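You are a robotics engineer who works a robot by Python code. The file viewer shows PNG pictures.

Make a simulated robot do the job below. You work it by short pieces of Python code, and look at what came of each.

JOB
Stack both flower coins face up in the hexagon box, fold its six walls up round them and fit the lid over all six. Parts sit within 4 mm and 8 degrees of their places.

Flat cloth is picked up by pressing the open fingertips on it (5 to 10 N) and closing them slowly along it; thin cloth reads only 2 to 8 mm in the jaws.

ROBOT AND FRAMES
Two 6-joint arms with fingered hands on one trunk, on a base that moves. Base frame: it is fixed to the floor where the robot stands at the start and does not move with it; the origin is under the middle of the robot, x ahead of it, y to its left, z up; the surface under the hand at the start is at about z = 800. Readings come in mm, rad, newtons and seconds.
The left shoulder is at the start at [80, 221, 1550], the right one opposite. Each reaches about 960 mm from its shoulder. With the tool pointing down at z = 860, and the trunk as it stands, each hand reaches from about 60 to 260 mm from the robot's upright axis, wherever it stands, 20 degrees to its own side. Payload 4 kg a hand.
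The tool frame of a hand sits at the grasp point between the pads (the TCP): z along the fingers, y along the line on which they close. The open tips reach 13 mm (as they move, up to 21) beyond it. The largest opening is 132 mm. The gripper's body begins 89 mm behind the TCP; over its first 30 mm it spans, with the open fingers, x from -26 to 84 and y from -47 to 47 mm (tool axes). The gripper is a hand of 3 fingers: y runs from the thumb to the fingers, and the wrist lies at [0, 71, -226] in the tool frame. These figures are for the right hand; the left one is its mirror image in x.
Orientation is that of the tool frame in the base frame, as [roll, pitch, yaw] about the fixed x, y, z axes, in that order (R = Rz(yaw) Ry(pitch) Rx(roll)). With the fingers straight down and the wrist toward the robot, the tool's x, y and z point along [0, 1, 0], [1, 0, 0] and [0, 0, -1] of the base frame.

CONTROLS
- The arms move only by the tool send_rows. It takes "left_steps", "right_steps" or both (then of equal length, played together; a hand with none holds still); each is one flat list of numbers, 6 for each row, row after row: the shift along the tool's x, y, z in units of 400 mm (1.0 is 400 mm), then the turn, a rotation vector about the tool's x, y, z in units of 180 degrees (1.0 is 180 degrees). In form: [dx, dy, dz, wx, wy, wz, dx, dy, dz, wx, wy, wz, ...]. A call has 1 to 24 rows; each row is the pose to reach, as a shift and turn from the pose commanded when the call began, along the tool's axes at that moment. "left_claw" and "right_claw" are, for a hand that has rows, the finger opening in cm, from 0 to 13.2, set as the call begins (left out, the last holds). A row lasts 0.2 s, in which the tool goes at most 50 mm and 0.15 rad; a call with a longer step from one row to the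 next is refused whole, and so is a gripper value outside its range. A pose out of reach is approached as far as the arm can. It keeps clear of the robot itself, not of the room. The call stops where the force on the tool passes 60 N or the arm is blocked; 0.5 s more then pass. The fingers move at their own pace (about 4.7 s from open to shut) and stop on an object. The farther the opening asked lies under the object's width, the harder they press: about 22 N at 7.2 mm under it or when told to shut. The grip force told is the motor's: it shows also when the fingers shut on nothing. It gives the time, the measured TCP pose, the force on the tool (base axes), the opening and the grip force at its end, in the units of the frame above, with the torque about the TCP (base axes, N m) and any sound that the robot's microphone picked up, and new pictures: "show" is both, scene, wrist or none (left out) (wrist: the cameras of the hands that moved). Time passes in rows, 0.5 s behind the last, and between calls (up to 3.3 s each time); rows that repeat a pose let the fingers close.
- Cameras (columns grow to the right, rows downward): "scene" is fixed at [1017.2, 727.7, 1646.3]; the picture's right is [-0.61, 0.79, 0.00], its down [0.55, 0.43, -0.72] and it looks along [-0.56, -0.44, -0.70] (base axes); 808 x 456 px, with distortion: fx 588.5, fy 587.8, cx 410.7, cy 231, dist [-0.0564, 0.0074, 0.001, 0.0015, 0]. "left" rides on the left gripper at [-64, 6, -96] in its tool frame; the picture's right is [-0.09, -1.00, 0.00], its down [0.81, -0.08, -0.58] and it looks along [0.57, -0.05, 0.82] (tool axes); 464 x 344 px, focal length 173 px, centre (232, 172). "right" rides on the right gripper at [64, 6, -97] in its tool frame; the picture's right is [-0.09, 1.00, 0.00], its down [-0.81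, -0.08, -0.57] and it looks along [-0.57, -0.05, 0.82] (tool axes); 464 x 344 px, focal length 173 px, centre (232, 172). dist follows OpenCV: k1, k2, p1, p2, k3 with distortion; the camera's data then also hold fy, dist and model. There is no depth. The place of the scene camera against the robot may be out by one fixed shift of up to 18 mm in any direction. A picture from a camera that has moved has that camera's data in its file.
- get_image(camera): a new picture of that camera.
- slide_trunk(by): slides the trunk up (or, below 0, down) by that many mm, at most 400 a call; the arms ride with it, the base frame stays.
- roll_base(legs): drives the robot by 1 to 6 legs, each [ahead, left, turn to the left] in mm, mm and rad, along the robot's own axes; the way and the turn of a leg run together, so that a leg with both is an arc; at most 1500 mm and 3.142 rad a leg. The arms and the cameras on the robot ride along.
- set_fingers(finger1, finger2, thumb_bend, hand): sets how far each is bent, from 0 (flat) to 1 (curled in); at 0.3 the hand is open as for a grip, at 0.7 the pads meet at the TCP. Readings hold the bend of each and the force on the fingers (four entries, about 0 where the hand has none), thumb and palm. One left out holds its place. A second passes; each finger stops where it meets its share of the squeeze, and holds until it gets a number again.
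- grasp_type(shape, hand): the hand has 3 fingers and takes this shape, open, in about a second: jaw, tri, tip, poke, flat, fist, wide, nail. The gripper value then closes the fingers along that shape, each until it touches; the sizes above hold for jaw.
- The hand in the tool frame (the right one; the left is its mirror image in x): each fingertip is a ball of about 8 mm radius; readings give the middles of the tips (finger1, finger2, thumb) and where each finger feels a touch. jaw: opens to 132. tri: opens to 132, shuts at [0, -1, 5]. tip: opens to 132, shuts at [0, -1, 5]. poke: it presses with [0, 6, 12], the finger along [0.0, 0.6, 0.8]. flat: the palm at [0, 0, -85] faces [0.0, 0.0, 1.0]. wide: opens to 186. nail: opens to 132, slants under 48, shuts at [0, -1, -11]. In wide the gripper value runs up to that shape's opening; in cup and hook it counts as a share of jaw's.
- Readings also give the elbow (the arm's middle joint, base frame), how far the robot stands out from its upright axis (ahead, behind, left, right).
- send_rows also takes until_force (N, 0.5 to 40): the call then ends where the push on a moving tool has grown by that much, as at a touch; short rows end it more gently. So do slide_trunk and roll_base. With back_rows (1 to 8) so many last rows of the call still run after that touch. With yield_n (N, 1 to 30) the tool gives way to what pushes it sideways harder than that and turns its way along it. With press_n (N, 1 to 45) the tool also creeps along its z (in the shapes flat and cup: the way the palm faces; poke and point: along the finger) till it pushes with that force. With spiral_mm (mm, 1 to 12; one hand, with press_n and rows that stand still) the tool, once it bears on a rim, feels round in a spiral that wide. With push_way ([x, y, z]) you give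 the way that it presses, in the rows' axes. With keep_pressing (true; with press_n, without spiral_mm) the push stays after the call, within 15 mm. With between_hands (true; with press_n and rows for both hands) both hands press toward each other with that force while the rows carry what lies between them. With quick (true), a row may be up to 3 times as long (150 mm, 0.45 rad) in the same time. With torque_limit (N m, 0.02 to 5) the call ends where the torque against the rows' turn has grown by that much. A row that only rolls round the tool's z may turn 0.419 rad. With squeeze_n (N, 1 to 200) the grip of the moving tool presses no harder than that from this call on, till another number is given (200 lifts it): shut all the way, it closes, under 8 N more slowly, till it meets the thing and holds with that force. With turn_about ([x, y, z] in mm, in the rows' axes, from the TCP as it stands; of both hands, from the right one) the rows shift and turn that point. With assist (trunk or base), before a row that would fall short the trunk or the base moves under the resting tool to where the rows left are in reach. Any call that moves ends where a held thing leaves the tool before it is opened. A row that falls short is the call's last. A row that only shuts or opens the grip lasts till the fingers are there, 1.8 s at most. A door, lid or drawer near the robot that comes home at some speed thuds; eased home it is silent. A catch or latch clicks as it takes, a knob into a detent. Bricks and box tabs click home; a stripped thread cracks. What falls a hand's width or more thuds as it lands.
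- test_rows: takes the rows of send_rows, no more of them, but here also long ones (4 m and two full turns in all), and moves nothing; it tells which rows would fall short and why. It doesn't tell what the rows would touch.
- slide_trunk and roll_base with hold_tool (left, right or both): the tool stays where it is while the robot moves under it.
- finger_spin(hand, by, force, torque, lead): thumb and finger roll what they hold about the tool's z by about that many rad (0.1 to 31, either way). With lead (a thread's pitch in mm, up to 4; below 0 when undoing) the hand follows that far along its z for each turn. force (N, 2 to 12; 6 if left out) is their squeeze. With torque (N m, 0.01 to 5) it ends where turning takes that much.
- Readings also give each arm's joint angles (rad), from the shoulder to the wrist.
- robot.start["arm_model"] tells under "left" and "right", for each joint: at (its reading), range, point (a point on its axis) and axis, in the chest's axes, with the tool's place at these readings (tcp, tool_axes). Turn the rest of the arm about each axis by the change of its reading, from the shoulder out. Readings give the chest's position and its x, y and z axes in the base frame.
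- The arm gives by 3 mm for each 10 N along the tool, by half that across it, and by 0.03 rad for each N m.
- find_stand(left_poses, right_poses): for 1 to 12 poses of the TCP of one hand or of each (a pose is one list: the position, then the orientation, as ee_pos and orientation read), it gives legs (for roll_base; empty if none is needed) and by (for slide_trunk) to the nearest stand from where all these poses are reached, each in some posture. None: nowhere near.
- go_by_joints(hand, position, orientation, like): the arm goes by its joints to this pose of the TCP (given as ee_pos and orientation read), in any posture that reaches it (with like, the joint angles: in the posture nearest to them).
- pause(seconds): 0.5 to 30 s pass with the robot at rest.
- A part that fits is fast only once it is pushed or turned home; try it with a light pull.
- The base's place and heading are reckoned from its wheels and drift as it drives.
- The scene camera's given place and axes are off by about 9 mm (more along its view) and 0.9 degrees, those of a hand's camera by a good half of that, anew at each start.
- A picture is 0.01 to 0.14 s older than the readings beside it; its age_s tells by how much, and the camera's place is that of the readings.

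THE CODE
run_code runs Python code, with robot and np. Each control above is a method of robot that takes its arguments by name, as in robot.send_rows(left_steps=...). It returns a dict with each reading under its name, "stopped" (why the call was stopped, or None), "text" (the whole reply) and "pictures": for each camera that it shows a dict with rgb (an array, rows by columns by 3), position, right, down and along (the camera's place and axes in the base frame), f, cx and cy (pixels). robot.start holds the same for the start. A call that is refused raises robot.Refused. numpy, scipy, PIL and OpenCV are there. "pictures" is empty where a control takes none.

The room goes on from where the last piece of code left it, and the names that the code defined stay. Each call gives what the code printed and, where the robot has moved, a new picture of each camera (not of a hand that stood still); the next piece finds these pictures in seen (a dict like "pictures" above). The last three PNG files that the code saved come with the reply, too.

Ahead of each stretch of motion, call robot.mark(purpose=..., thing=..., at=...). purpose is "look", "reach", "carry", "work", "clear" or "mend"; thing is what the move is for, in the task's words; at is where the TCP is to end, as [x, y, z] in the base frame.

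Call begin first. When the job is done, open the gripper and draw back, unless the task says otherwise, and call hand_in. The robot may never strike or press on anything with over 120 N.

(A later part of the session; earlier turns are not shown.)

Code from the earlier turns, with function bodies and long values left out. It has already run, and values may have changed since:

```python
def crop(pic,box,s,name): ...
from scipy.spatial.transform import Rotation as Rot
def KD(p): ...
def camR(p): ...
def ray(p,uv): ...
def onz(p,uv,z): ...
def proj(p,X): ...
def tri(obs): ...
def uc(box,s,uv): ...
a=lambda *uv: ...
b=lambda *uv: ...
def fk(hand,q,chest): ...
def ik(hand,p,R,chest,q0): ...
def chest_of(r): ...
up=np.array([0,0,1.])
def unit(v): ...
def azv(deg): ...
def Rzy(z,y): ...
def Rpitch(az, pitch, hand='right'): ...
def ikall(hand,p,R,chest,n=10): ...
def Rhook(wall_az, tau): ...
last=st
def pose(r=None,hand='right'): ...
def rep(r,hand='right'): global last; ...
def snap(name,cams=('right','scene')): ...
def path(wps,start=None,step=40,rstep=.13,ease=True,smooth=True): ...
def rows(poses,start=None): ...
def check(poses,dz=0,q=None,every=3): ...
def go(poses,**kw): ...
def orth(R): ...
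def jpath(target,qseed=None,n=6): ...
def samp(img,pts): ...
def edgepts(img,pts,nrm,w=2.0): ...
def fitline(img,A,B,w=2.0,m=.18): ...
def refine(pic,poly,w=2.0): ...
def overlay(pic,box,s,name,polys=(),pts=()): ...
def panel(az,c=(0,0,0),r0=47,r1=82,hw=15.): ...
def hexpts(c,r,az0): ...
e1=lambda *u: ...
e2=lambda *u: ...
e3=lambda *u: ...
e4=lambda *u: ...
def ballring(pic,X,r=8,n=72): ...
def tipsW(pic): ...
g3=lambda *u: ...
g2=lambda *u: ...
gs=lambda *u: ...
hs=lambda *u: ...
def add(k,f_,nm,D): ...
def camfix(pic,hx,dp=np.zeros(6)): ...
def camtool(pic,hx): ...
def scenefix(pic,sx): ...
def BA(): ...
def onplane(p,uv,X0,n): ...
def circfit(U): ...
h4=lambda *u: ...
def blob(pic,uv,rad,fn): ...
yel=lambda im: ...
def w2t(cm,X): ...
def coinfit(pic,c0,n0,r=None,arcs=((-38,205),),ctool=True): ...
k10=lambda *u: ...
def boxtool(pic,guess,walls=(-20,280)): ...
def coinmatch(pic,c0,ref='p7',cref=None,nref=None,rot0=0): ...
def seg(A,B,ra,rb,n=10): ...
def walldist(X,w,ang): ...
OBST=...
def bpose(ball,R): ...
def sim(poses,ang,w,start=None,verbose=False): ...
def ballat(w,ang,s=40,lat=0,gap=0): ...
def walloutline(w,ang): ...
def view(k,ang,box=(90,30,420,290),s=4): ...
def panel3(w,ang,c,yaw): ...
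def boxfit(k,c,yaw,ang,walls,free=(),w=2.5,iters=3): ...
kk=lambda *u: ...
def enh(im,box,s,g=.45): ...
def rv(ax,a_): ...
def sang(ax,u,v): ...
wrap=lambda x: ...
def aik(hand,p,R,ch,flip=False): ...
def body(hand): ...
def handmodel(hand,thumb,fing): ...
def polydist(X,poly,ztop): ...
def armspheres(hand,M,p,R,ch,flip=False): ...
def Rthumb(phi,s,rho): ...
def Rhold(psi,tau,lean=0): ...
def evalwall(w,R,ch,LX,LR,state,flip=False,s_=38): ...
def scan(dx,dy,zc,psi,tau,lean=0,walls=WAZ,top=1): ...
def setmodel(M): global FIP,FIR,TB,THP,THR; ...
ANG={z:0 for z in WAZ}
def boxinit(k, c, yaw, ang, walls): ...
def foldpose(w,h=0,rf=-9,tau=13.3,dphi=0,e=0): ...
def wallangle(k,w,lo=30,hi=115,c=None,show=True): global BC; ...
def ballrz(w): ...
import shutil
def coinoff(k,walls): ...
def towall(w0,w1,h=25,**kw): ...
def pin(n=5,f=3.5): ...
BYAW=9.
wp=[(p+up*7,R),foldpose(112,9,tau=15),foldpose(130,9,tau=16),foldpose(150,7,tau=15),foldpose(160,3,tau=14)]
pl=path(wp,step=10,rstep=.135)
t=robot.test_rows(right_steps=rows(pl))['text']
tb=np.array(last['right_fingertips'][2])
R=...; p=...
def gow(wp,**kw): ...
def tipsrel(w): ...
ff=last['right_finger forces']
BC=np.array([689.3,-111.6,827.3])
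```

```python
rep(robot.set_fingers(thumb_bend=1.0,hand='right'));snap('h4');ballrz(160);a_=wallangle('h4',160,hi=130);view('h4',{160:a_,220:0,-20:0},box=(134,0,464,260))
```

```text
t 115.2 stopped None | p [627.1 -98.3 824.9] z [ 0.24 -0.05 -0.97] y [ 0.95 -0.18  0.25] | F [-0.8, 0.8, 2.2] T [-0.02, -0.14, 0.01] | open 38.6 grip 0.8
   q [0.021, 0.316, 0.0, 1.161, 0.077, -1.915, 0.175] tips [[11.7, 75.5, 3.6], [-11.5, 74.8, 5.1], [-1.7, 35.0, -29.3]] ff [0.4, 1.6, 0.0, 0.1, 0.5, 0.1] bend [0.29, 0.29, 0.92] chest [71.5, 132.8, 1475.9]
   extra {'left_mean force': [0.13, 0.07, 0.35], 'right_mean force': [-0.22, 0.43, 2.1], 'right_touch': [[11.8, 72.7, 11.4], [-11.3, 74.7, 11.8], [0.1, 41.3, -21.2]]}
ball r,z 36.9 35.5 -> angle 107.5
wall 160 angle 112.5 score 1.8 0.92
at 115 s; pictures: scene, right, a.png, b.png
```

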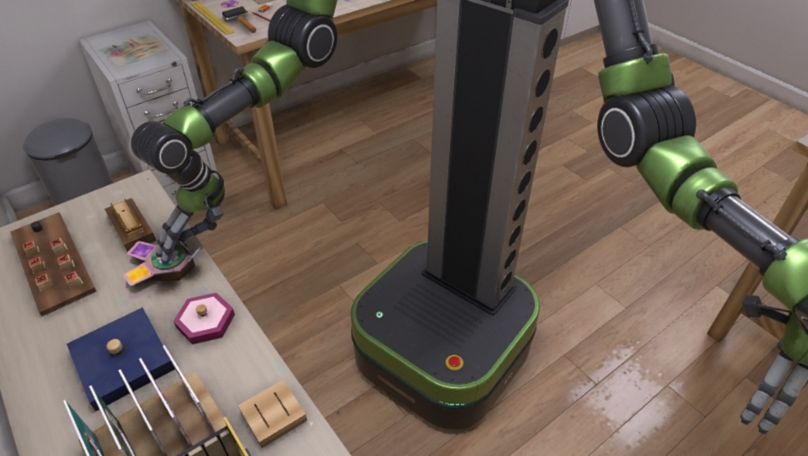

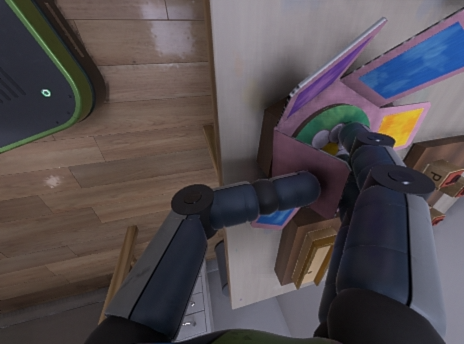

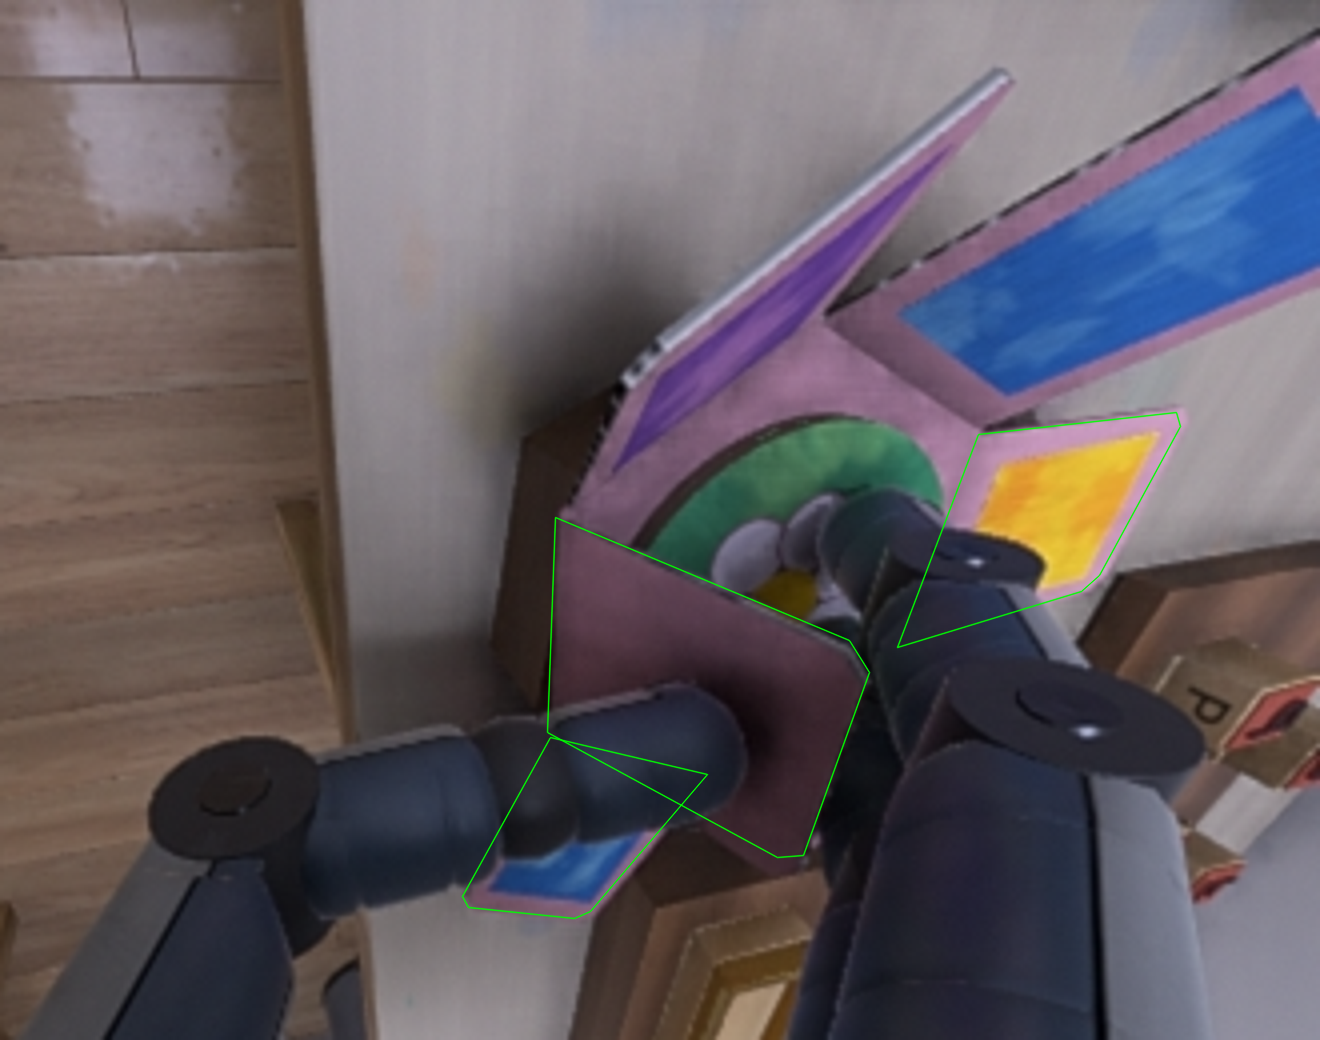

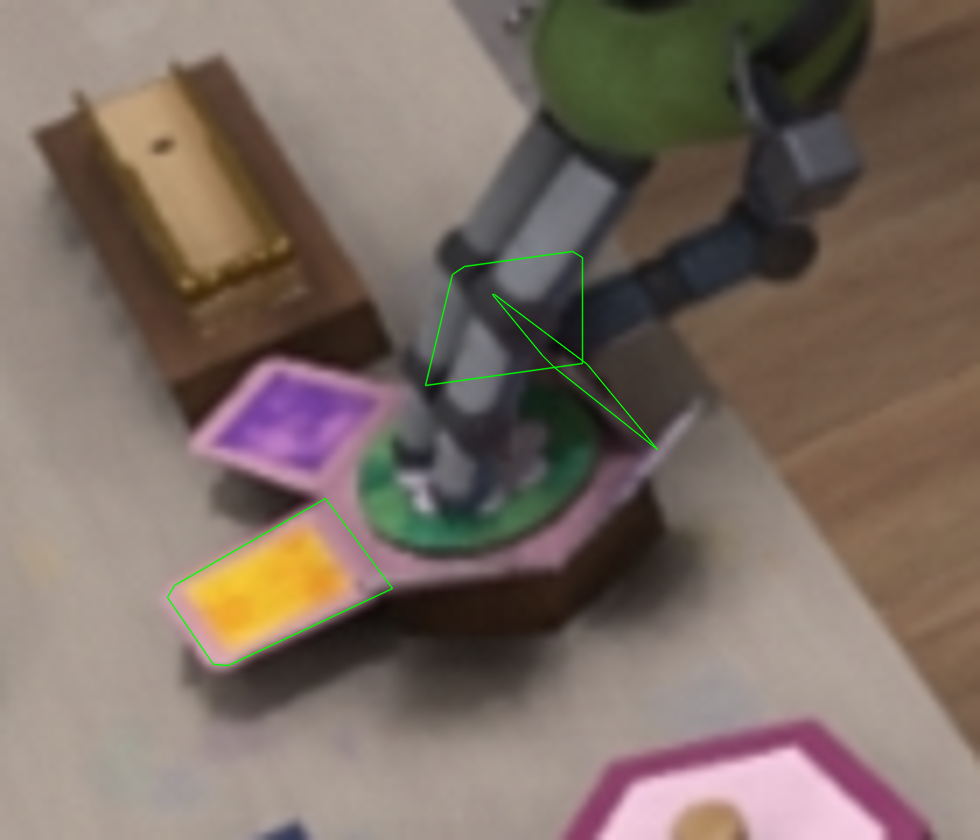

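```python
BC=np.array([690.8,-112.0,827.2]);BYAW=9.5
rep(robot.set_fingers(thumb_bend=0.48,hand='right'));snap('h5');ANG[160]=wallangle('h5',160,lo=10)
if last['right_fingertips'][2][1]<-30:
    p,R=pose();robot.mark(purpose='reach',thing='box wall',at=list(foldpose(220)[0]))
    gow([(p+up*7,R),foldpose(172,9,tau=15.5),foldpose(190,9,tau=15.5),foldpose(210,7,tau=14),foldpose(220,2.5,tau=13.3)],step=10,rstep=.135)
    tipsrel(220);snap('i1');coinoff('i1',(220,280));view('i1',ANG,box=(134,0,464,260))
```

```text
t 116.5 stopped None | p [627.4 -98.  824.9] z [ 0.25 -0.05 -0.97] y [ 0.95 -0.18  0.25] | F [0.0, 0.7, 2.8] T [-0.07, -0.2, 0.01] | open 80.2 grip 1.5
   q [0.021, 0.314, 0.0, 1.166, 0.077, -1.913, 0.175] tips [[11.6, 77.3, 2.9], [-12.3, 73.2, 5.5], [0.1, -17.1, 5.1]] ff [0.0, 2.8, 0.1, 0.0, 0.0, 0.0] bend [0.27, 0.3, 0.66] chest [71.2, 132.9, 1475.9]
   extra {'left_mean force': [0.12, -0.14, -0.01], 'right_mean force': [0.12, 0.2, 2.92], 'right_touch': [None, [-12.1, 72.2, 11.2], None]}
wall 160 angle 50.5 score 2.17 1.04
at 117 s; pictures: scene, right
```

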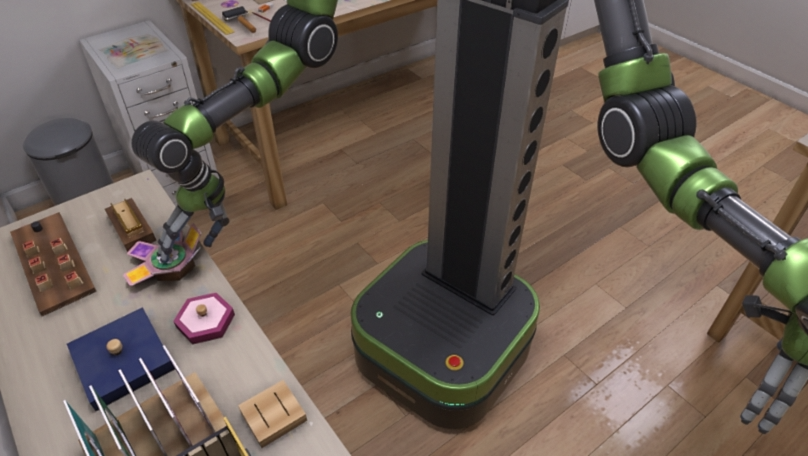

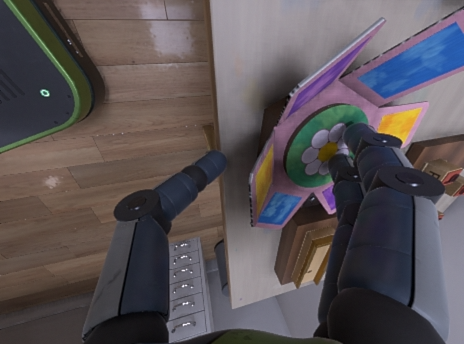

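```python
rep(robot.set_fingers(thumb_bend=0.48,hand='right'))
if last['right_fingertips'][2][1]<-37:
    p,R=pose();robot.mark(purpose='reach',thing='box wall',at=list(foldpose(220)[0]))
    gow([(p+up*7,R),foldpose(172,9,tau=15.5),foldpose(190,9,tau=15.5),foldpose(210,7,tau=14),foldpose(220,2.5,tau=13.3)],step=10,rstep=.135)
    tipsrel(220);snap('i1');coinoff('i1',(220,280));view('i1',ANG,box=(134,0,464,260))
```

```text
t 117.7 stopped None | p [ 628.1 -100.   823.9] z [ 0.25 -0.05 -0.97] y [ 0.95 -0.18  0.25] | F [0.9, -0.2, 3.0] T [-0.04, -0.26, -0.02] | open 103.4 grip 1.2
   q [0.021, 0.314, 0.0, 1.166, 0.077, -1.913, 0.175] tips [[11.6, 72.5, 5.9], [-11.9, 73.5, 6.3], [0.4, -46.5, 4.6]] ff [1.5, 1.8, 0.1, 0.0, 0.0, 0.0] bend [0.31, 0.31, 0.48] chest [71.4, 132.9, 1475.9]
   extra {'left_mean force': [-0.01, -0.07, 0.04], 'right_mean force': [0.1, -0.4, 2.92], 'right_touch': [[12.5, 70.4, 12.3], [-12.7, 70.7, 11.6], None]}
t 118.7 stopped stopped in row 3 (right hand): the held thing left the tool; the commanded pose is now the measured one | p [ 625.3 -108.2  832.8] z [ 0.25  0.   -0.97] y [ 0.97 -0.03  0.25] | F [-0.6, -0.7, 0.2] T [-0.01, 0.02, 0.01] | open 105.3 grip 0.1
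   q [0.042, 0.305, 0.0, 1.199, 0.002, -1.948, -0.019] tips [[12.7, 74.2, 5.0], [-11.3, 74.6, 5.2], [0.4, -46.5, 4.6]] ff [0.0, 0.1, 0.1, 0.1, 0.0, 0.0] bend [0.3, 0.3, 0.48] chest [72.0, 131.6, 1475.0]
   extra {"right joints allow a turn about the tool's z of": [2.967, -2.967], 'stopped in row 3 (right hand)': 'the held thing left the tool; the commanded pose is now the measured one'}
t 120.8 stopped None | p [ 649.7 -161.8  830.3] z [ 0.15  0.18 -0.97] y [0.63 0.74 0.23] | F [1.6, 0.1, 0.1] T [0.01, 0.02, -0.04] | open 105.3 grip 0.1
   q [0.115, 0.394, 0.0, 1.061, -0.384, -1.716, -0.99] tips [[12.7, 74.2, 5.0], [-11.3, 74.6, 5.2], [0.4, -46.5, 4.6]] ff [0.0, 0.0, 0.0, 0.0, 0.1, 0.0] bend [0.3, 0.3, 0.48] chest [72.5, 131.7, 1475.0]
   extra {"right joints allow a turn about the tool's z of": [4.189, -1.92]}
tips (r,lat,z) [[-8.8, -11.7, 15.4], [-9.2, 12.3, 15.3], [108.7, 0.7, -12.1]]
box [ 689.69 -112.08  827.16    9.27] rms 0.64
coin offset [ 0.26 -1.6   4.4 ]
at 121 s; pictures: scene, right, a.png, b.png
```

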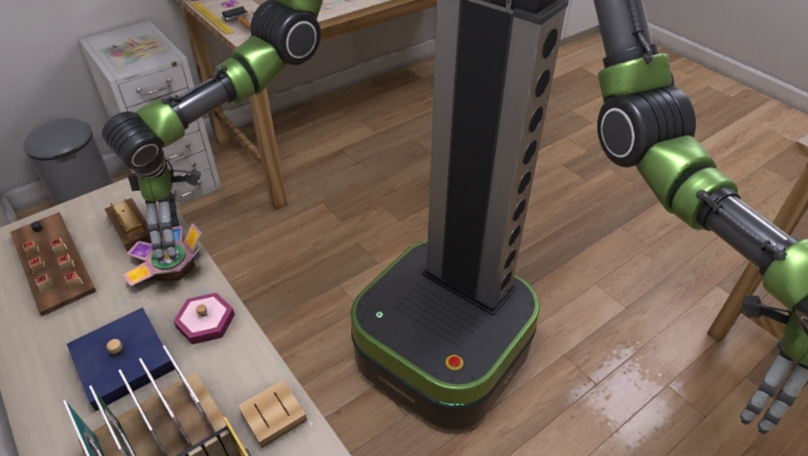

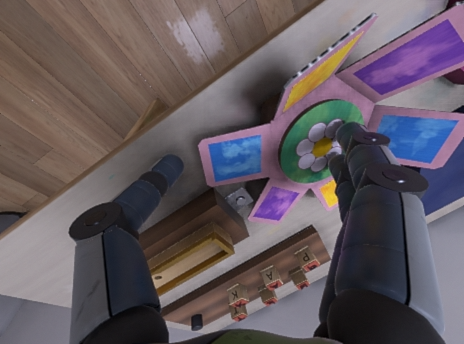

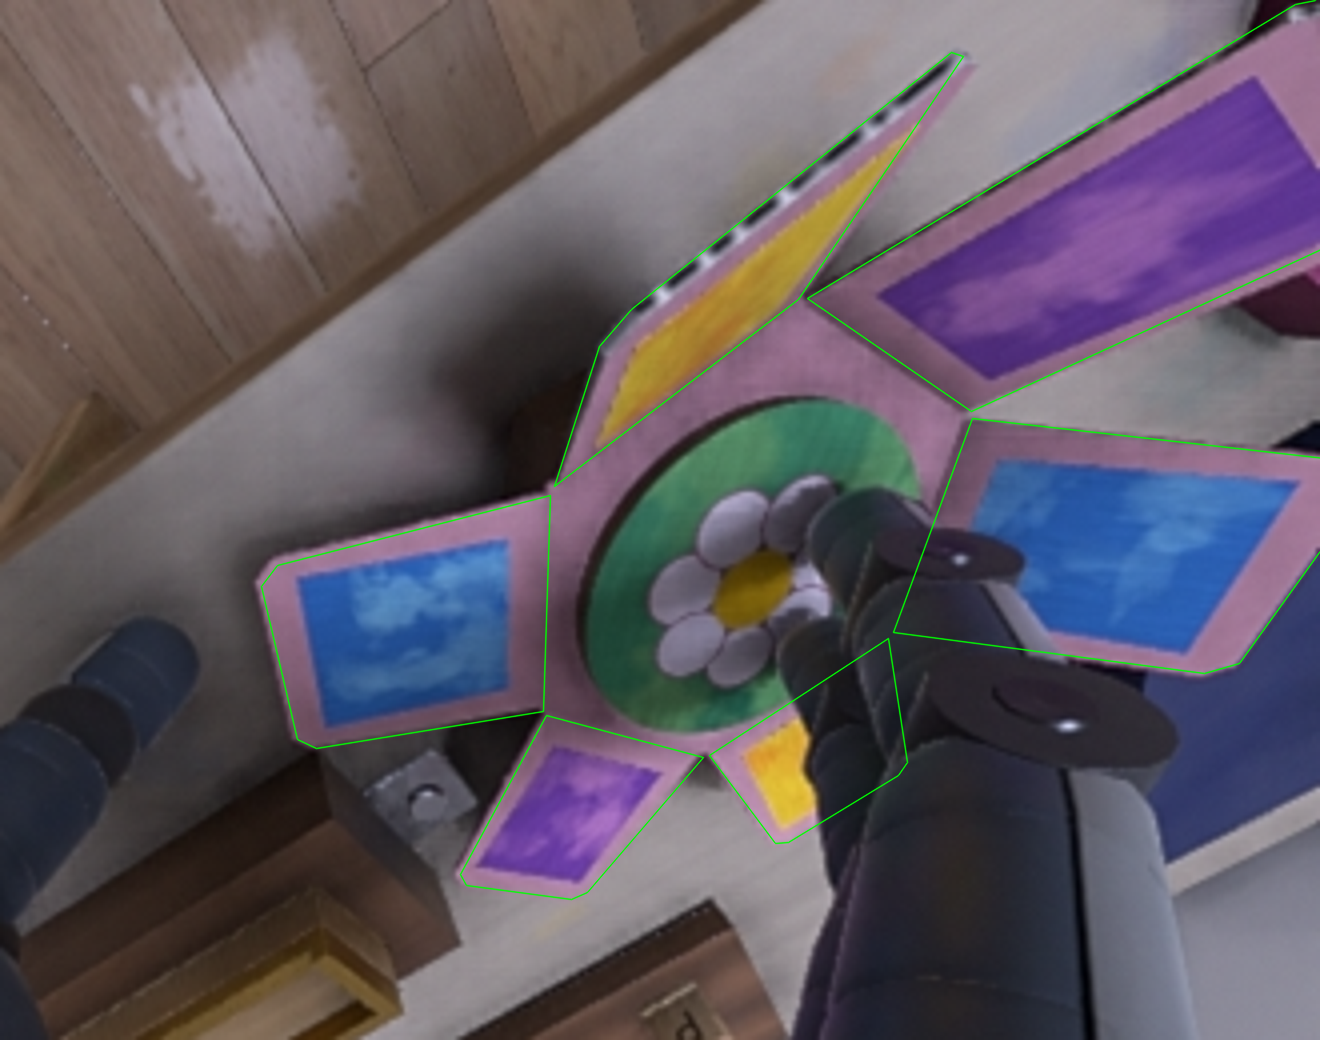

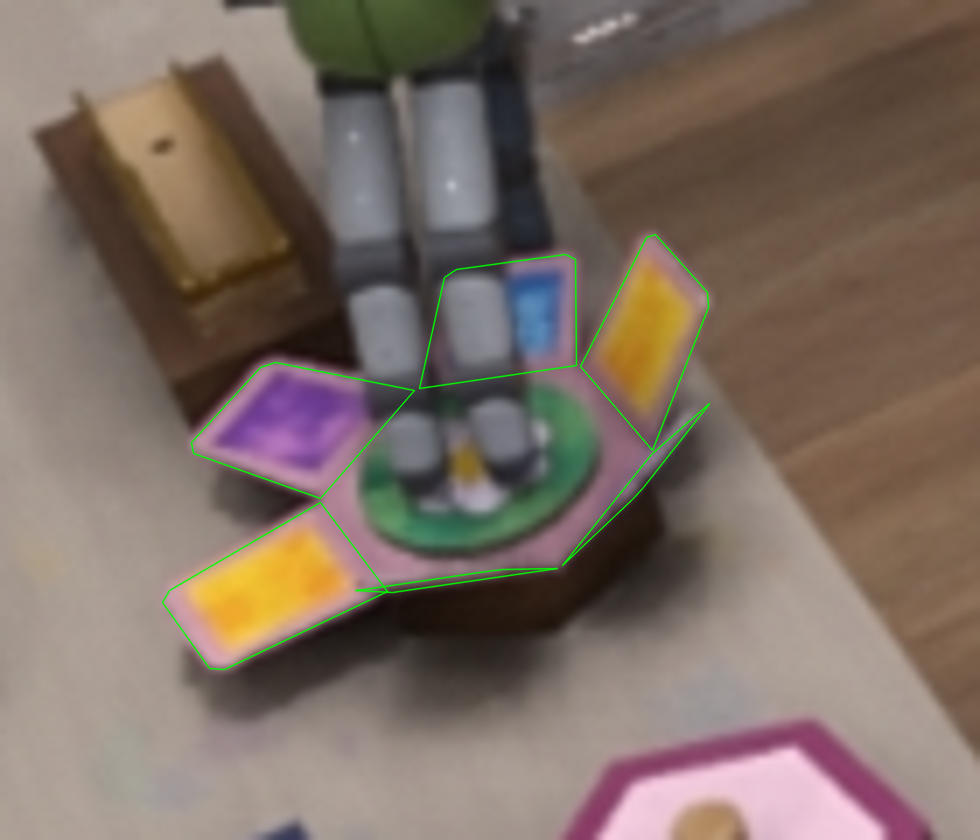

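```python
BC=np.array([690.2,-112.1,827.2]);BYAW=9.3
robot.mark(purpose='work',thing='box wall',at=list(foldpose(220)[0]))
pin(6,3.6)
for i in range(2):
    rep(robot.set_fingers(thumb_bend=1.0,hand='right'));snap('i2');ballrz(220);a_=wallangle('i2',220,hi=130)
    if a_>98: break
rep(robot.pause(seconds=4));snap('i3');ballrz(220);a_=wallangle('i3',220,hi=130);view('i3',{220:a_,280:0,40:48},box=(134,0,464,260));shutil.copy('a.png','c.png')
rep(robot.set_fingers(thumb_bend=0.45,hand='right'));snap('i4');ANG[220]=wallangle('i4',220,lo=10);view('i4',ANG,box=(134,0,464,260))
```

```text
t 122.7 stopped None | p [ 649.6 -162.6  824.1] z [ 0.15  0.18 -0.97] y [0.63 0.74 0.24] | F [0.2, 0.3, 3.4] T [0.13, -0.11, 0.0] | open 105.3 grip 1.6
   q [0.119, 0.394, 0.0, 1.047, -0.377, -1.696, -0.984] tips [[12.7, 74.2, 5.0], [-11.3, 74.6, 5.2], [0.4, -46.5, 4.6]] ff [1.4, 1.3, 0.0, 0.0, 0.8, 0.1] bend [0.3, 0.3, 0.48] chest [71.8, 132.0, 1475.0]
   extra {'left_mean force': [0.24, 0.01, -0.06], 'right_mean force': [0.28, 0.18, 1.94], 'right_touch': [[11.7, 71.7, 12.0], [-12.2, 71.8, 12.0], [-0.6, -50.0, 14.3]], "right joints allow a turn about the tool's z of": [4.189, -1.92]}
t 123.9 stopped None | p [ 649.1 -162.1  826.3] z [ 0.16  0.18 -0.97] y [0.63 0.74 0.24] | F [0.3, 1.0, 6.3] T [0.3, -0.27, 0.0] | open 87.0 grip 2.4
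   q [0.119, 0.393, 0.0, 1.051, -0.377, -1.696, -0.986] tips [[11.9, 73.1, 5.6], [-12.3, 73.0, 5.7], [0.1, -28.0, 5.0]] ff [2.2, 3.3, 0.0, 0.1, 0.0, 0.0] bend [0.3, 0.3, 0.59] chest [71.5, 132.1, 1475.1]
   extra {'left_mean force': [-0.22, -0.12, 0.09], 'right_mean force': [-0.04, -0.06, 3.21], 'right_touch': [[11.7, 70.9, 12.7], [-12.7, 71.6, 11.5], None]}
ball r,z 90.7 -11.7 -> angle -3.0
wall 220 angle 50.5 score 1.98 1.02
t 125.2 stopped None | p [ 649.5 -161.8  826.8] z [ 0.16  0.18 -0.97] y [0.63 0.74 0.24] | F [1.2, 1.3, 6.2] T [0.33, -0.27, 0.03] | open 46.1 grip 3.2
   q [0.119, 0.393, 0.0, 1.052, -0.375, -1.696, -0.986] tips [[12.0, 72.7, 7.0], [-12.2, 72.9, 7.6], [0.6, 28.8, -34.4]] ff [2.8, 2.7, 0.0, 0.0, 0.2, 0.0] bend [0.3, 0.3, 1.0] chest [70.6, 132.9, 1476.2]
   extra {'left_mean force': [-0.16, -0.1, -0.15], 'right_mean force': [0.34, 0.38, 3.29], 'right_touch': [[11.9, 71.2, 13.1], [-12.9, 71.1, 13.3], None]}
ball r,z 44.6 40.7 -> angle 94.4
wall 220 angle 98.0 score 2.07 0.97
t 129.4 stopped None | p [ 649.1 -162.3  826.1] z [ 0.16  0.18 -0.97] y [0.63 0.74 0.24] | F [-0.5, 0.9, 5.0] T [0.25, -0.24, 0.06] | open 41.6 grip 2.6
   q [0.119, 0.393, 0.0, 1.051, -0.375, -1.696, -0.986] tips [[12.7, 72.7, 6.8], [-12.2, 73.2, 5.8], [-0.3, 26.3, -25.7]] ff [1.4, 3.4, 0.0, 0.1, 0.2, 0.0] bend [0.3, 0.3, 1.0] chest [70.8, 132.8, 1476.1]
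   extra {'left_mean force': [0.05, 0.08, -0.06], 'right_mean force': [-0.1, 0.03, 3.47], 'right_touch': [[12.1, 71.4, 11.7], [-12.0, 71.4, 11.4], None]}
ball r,z 45.5 31.0 -> angle 94.0
wall 220 angle 96.0 score 2.37 0.92
t 130.8 stopped None | p [ 649.3 -161.9  826.1] z [ 0.15  0.18 -0.97] y [0.63 0.74 0.24] | F [0.3, 1.1, 4.8] T [0.21, -0.18, 0.06] | open 94.0 grip 2.1
   q [0.117, 0.394, 0.0, 1.049, -0.377, -1.696, -0.984] tips [[12.7, 72.7, 6.8], [-12.2, 73.2, 5.8], [0.6, -35.5, 7.5]] ff [3.0, 1.5, 0.1, 0.0, 0.0, 0.0] bend [0.31, 0.3, 0.57] chest [70.9, 132.9, 1476.2]
   extra {'left_mean force': [-0.07, -0.06, 0.15], 'right_mean force': [-0.26, -0.16, 3.28], 'right_touch': [[12.5, 71.3, 11.5], [-12.1, 71.5, 12.2], None]}
wall 220 angle 56.5 score 2.1 0.96
at 131 s; pictures: scene, right, c.png, a.png, b.png
```

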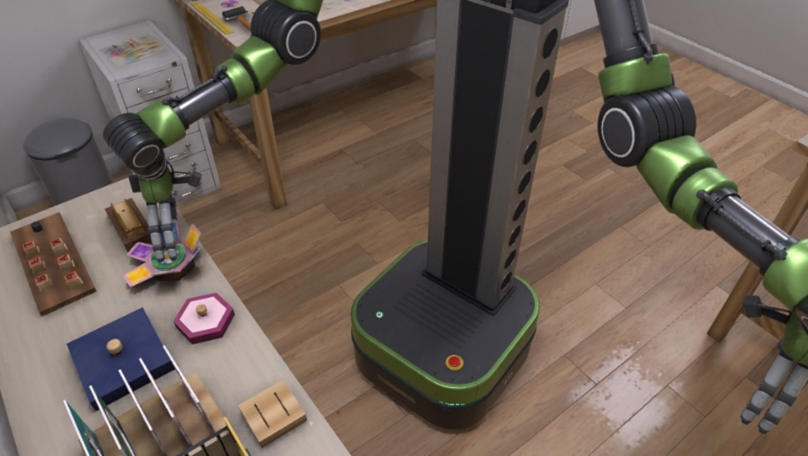

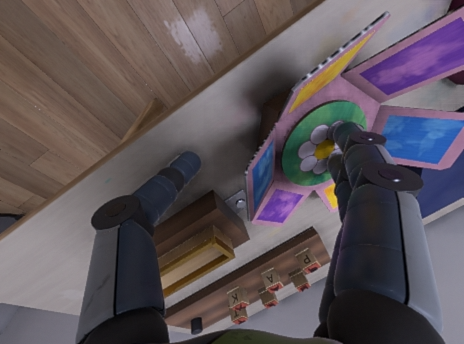

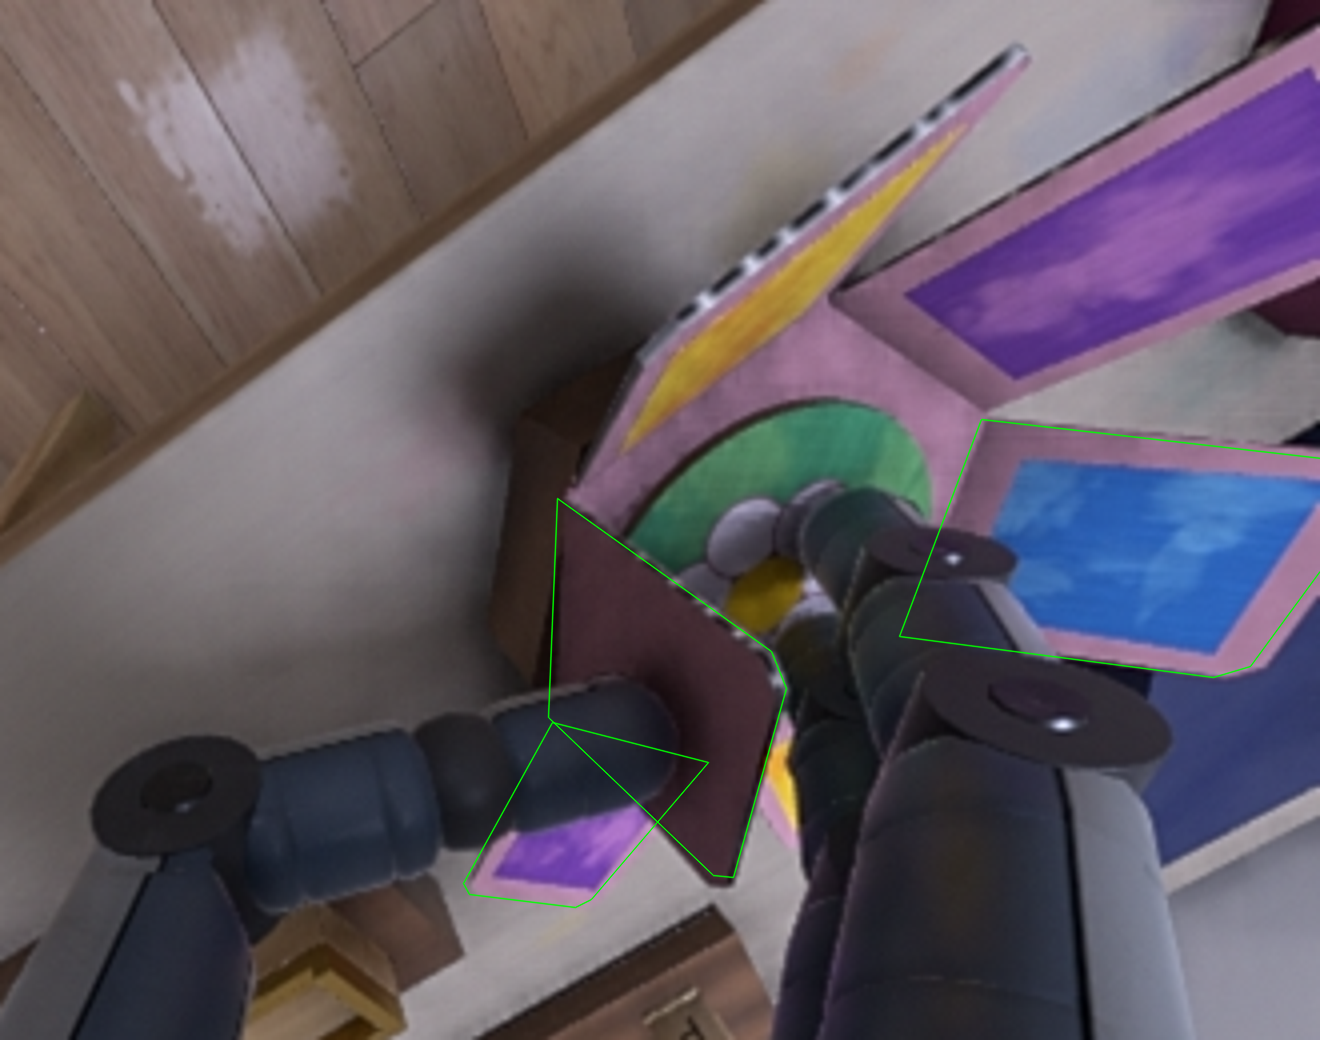

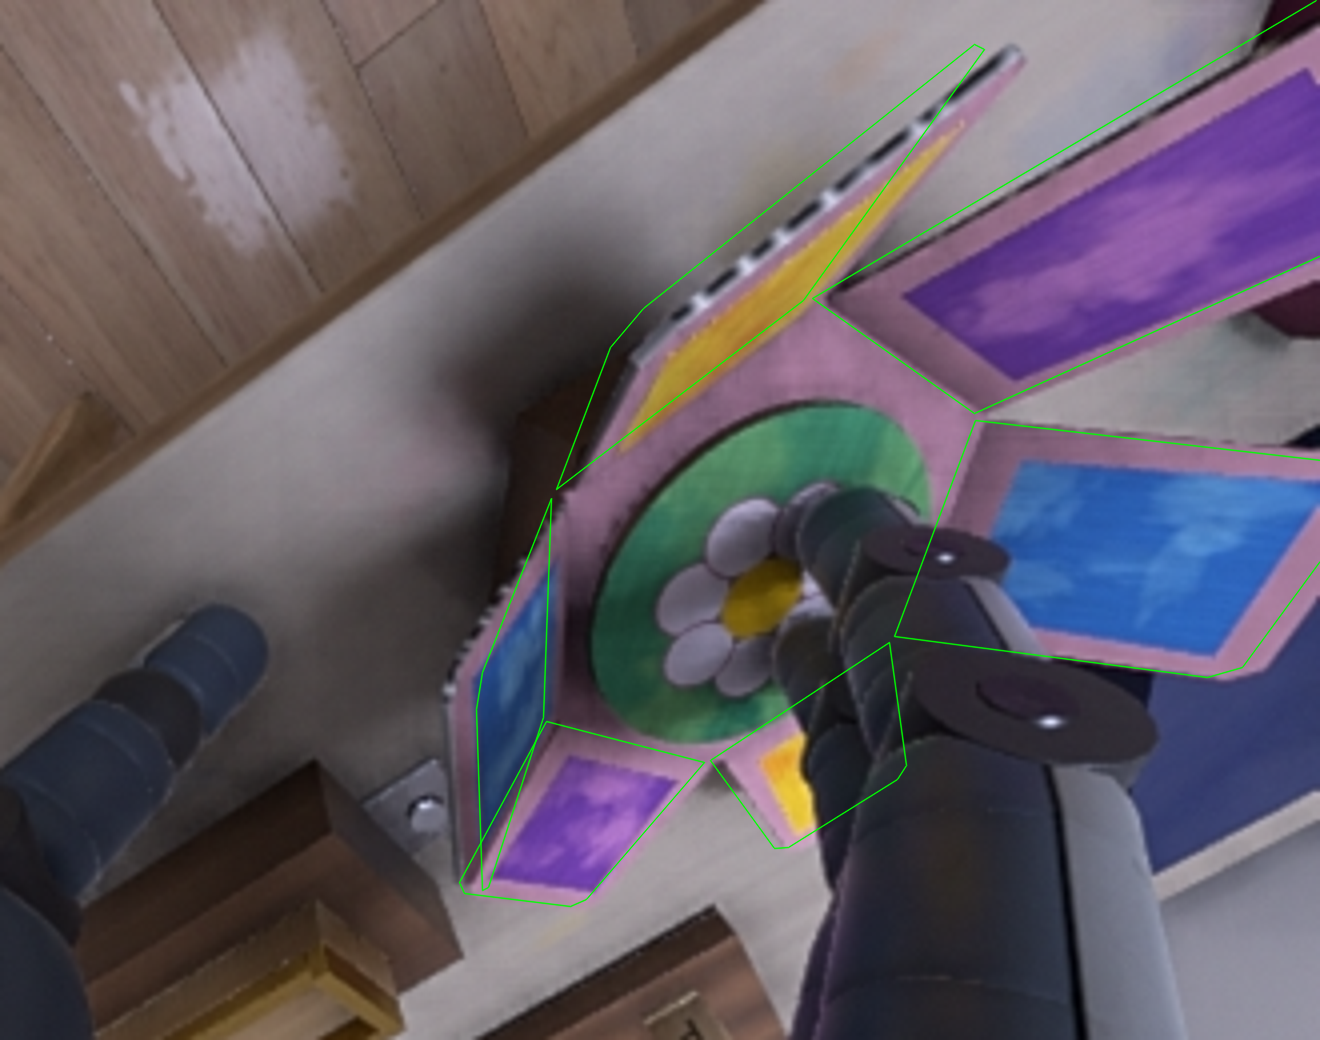

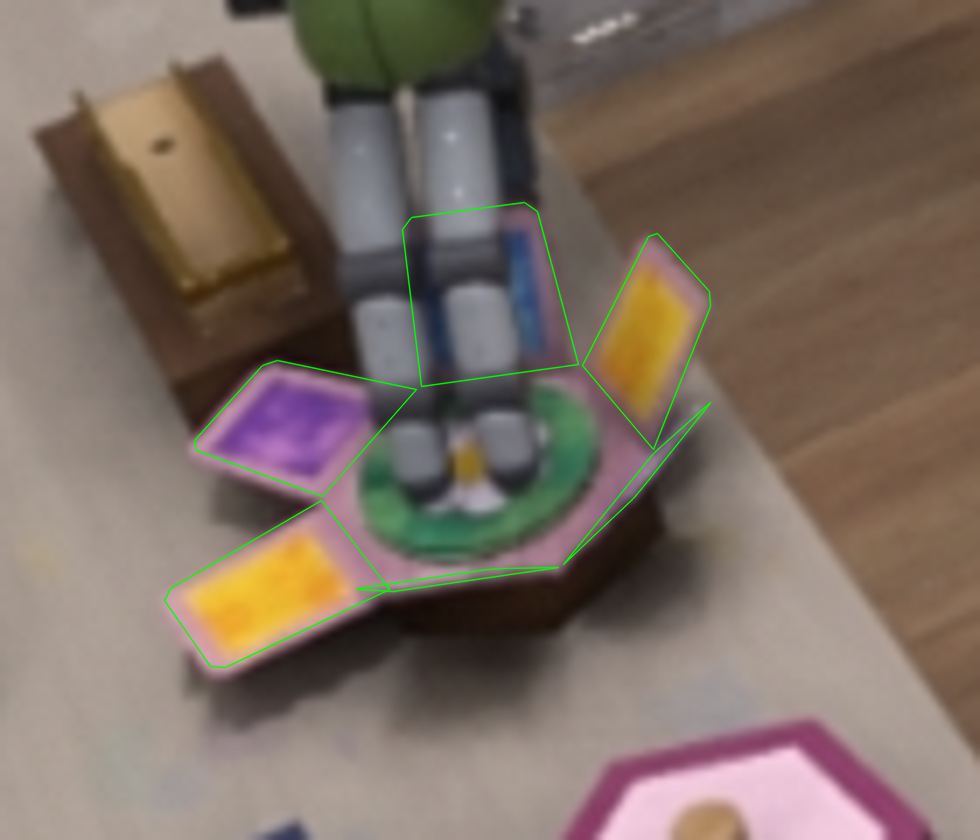

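```python
c_,y_,_=boxfit('i4',np.array([691.6,-110.8,827.2]),9.5,ANG,(280,100),(100,));print(wallangle('i4',220,30,54,c=c_))
ANG[220]=49;BC=np.r_[c_[:2]+[.4,0],827.2];BYAW=y_
def thumbmodel(T):
    T=[np.array([0,*t]) for t in T];L=seg(T[0],T[1],8.5,8.7,6)+seg(T[1],T[2],9.2,13,7)+seg(T[2],T[3],13,13,5);return np.array([l[0] for l in L]),np.array([l[1] for l in L])
THP,THR=thumbmodel([(-36,4.3),(-45,-13),(-55,-50),(-35,-88)]);OBST['plate']=([(713,-190),(690,-184),(684,-205),(707,-211)],805)
for dphi,e in ((0,0),(5,0),(8,0),(10,-4)):
    fp=foldpose(280,0,-9,12.3,dphi,e);print(dphi,e);sim([fp],ANG,None,start=foldpose(280,40,-9,12.3,dphi,e))
```

```text
box [ 691.39 -110.7   828.05    9.51   50.43] rms 1.39
wall 220 angle 50.0 score 2.3 1.09
50.0
0 0
wall []
clear {'table': 6.9, 'block': -2.5, 'blocktop': 12.8, 'plate': 10.6, 280: 4.0}
5 0
wall []
clear {'table': 6.9, 'block': 6.1, 280: 3.6}
8 0
wall []
clear {'table': 6.9, 'block': 11.6, 280: 3.1}
10 -4
wall []
clear {'table': 6.9, 'block': 11.3, 160: 14.7, 280: 3.2}
at 131 s; pictures: none, as the robot has not moved
```

```python
p,R=pose();kw=dict(tau=11.5,dphi=7)
wp=[(p+up*12,R),foldpose(226,36,tau=11.5),foldpose(245,44,tau=11.5),foldpose(268,44,tau=11.5),foldpose(278,34,**kw),foldpose(280,18,**kw),foldpose(280,2.5,**kw)]
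pl=path(wp,step=16,rstep=.135);t=robot.test_rows(right_steps=rows(pl))['text'];print(len(pl),t)
THP,THR=thumbmodel([(-51,4.3),(-56,-13),(-59,-52),(-35,-88)]);sim(pl,ANG,None)
if 'fall short' not in t:
    robot.mark(purpose='reach',thing='box wall',at=list(foldpose(280,**kw)[0]))
    gow(wp,step=16,rstep=.135);tipsrel(280);snap('j1');coinoff('j1',(280,-20));view('j1',ANG,box=(134,0,464,260))
```

```text
14 every row is in reach
right fingertips at the last pose, as now bent (base frame): [[677.0, -109.0, 838.0], [699.0, -98.0, 838.0], [736.0, -199.0, 817.0]]
wall []
clear {'table': 1.2, 'block': 10.6, 'blocktop': 8.5}
t 131.8 stopped stopped in row 3 (right hand): the held thing left the tool; the commanded pose is now the measured one | p [ 653.3 -161.9  859. ] z [ 0.12  0.16 -0.98] y [0.57 0.79 0.2 ] | F [-0.8, 0.1, -0.6] T [0.01, 0.03, -0.02] | open 111.1 grip 0.0
   q [0.101, 0.393, 0.0, 1.145, -0.438, -1.777, -1.086] tips [[11.9, 75.4, 4.3], [-12.2, 75.4, 4.7], [0.1, -51.2, 4.0]] ff [0.0, 0.1, 0.1, 0.0, 0.0, 0.0] bend [0.29, 0.29, 0.44] chest [71.7, 131.3, 1474.9]
   extra {"right joints allow a turn about the tool's z of": [0.698, -1.745], 'stopped in row 3 (right hand)': 'the held thing left the tool; the commanded pose is now the measured one'}
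t 134.5 stopped None | p [ 720.4 -169.9  831.7] z [-0.09  0.18 -0.98] y [-0.44  0.88  0.2 ] | F [0.1, -1.3, -0.4] T [0.01, 0.0, -0.01] | open 110.4 grip 0.1
   q [0.103, 0.585, 0.0, 0.754, -0.464, -1.1, -1.974] tips [[12.0, 73.7, 4.9], [-12.4, 74.6, 4.7], [0.1, -51.2, 4.0]] ff [0.0, 0.0, 0.1, 0.0, 0.0, 0.1] bend [0.3, 0.3, 0.44] chest [71.7, 132.1, 1475.5]
   extra {"right joints allow a turn about the tool's z of": [0.349, -0.698]}
tips (r,lat,z) [[-5.8, -13.6, 14.5], [-9.6, 10.5, 14.9], [114.4, 13.1, -9.7]]
box [ 691.52 -111.75  827.65    9.79] rms 0.62
coin offset [-1.32 -3.07  4.4 ]
at 134 s; pictures: scene, right, a.png, b.png
```

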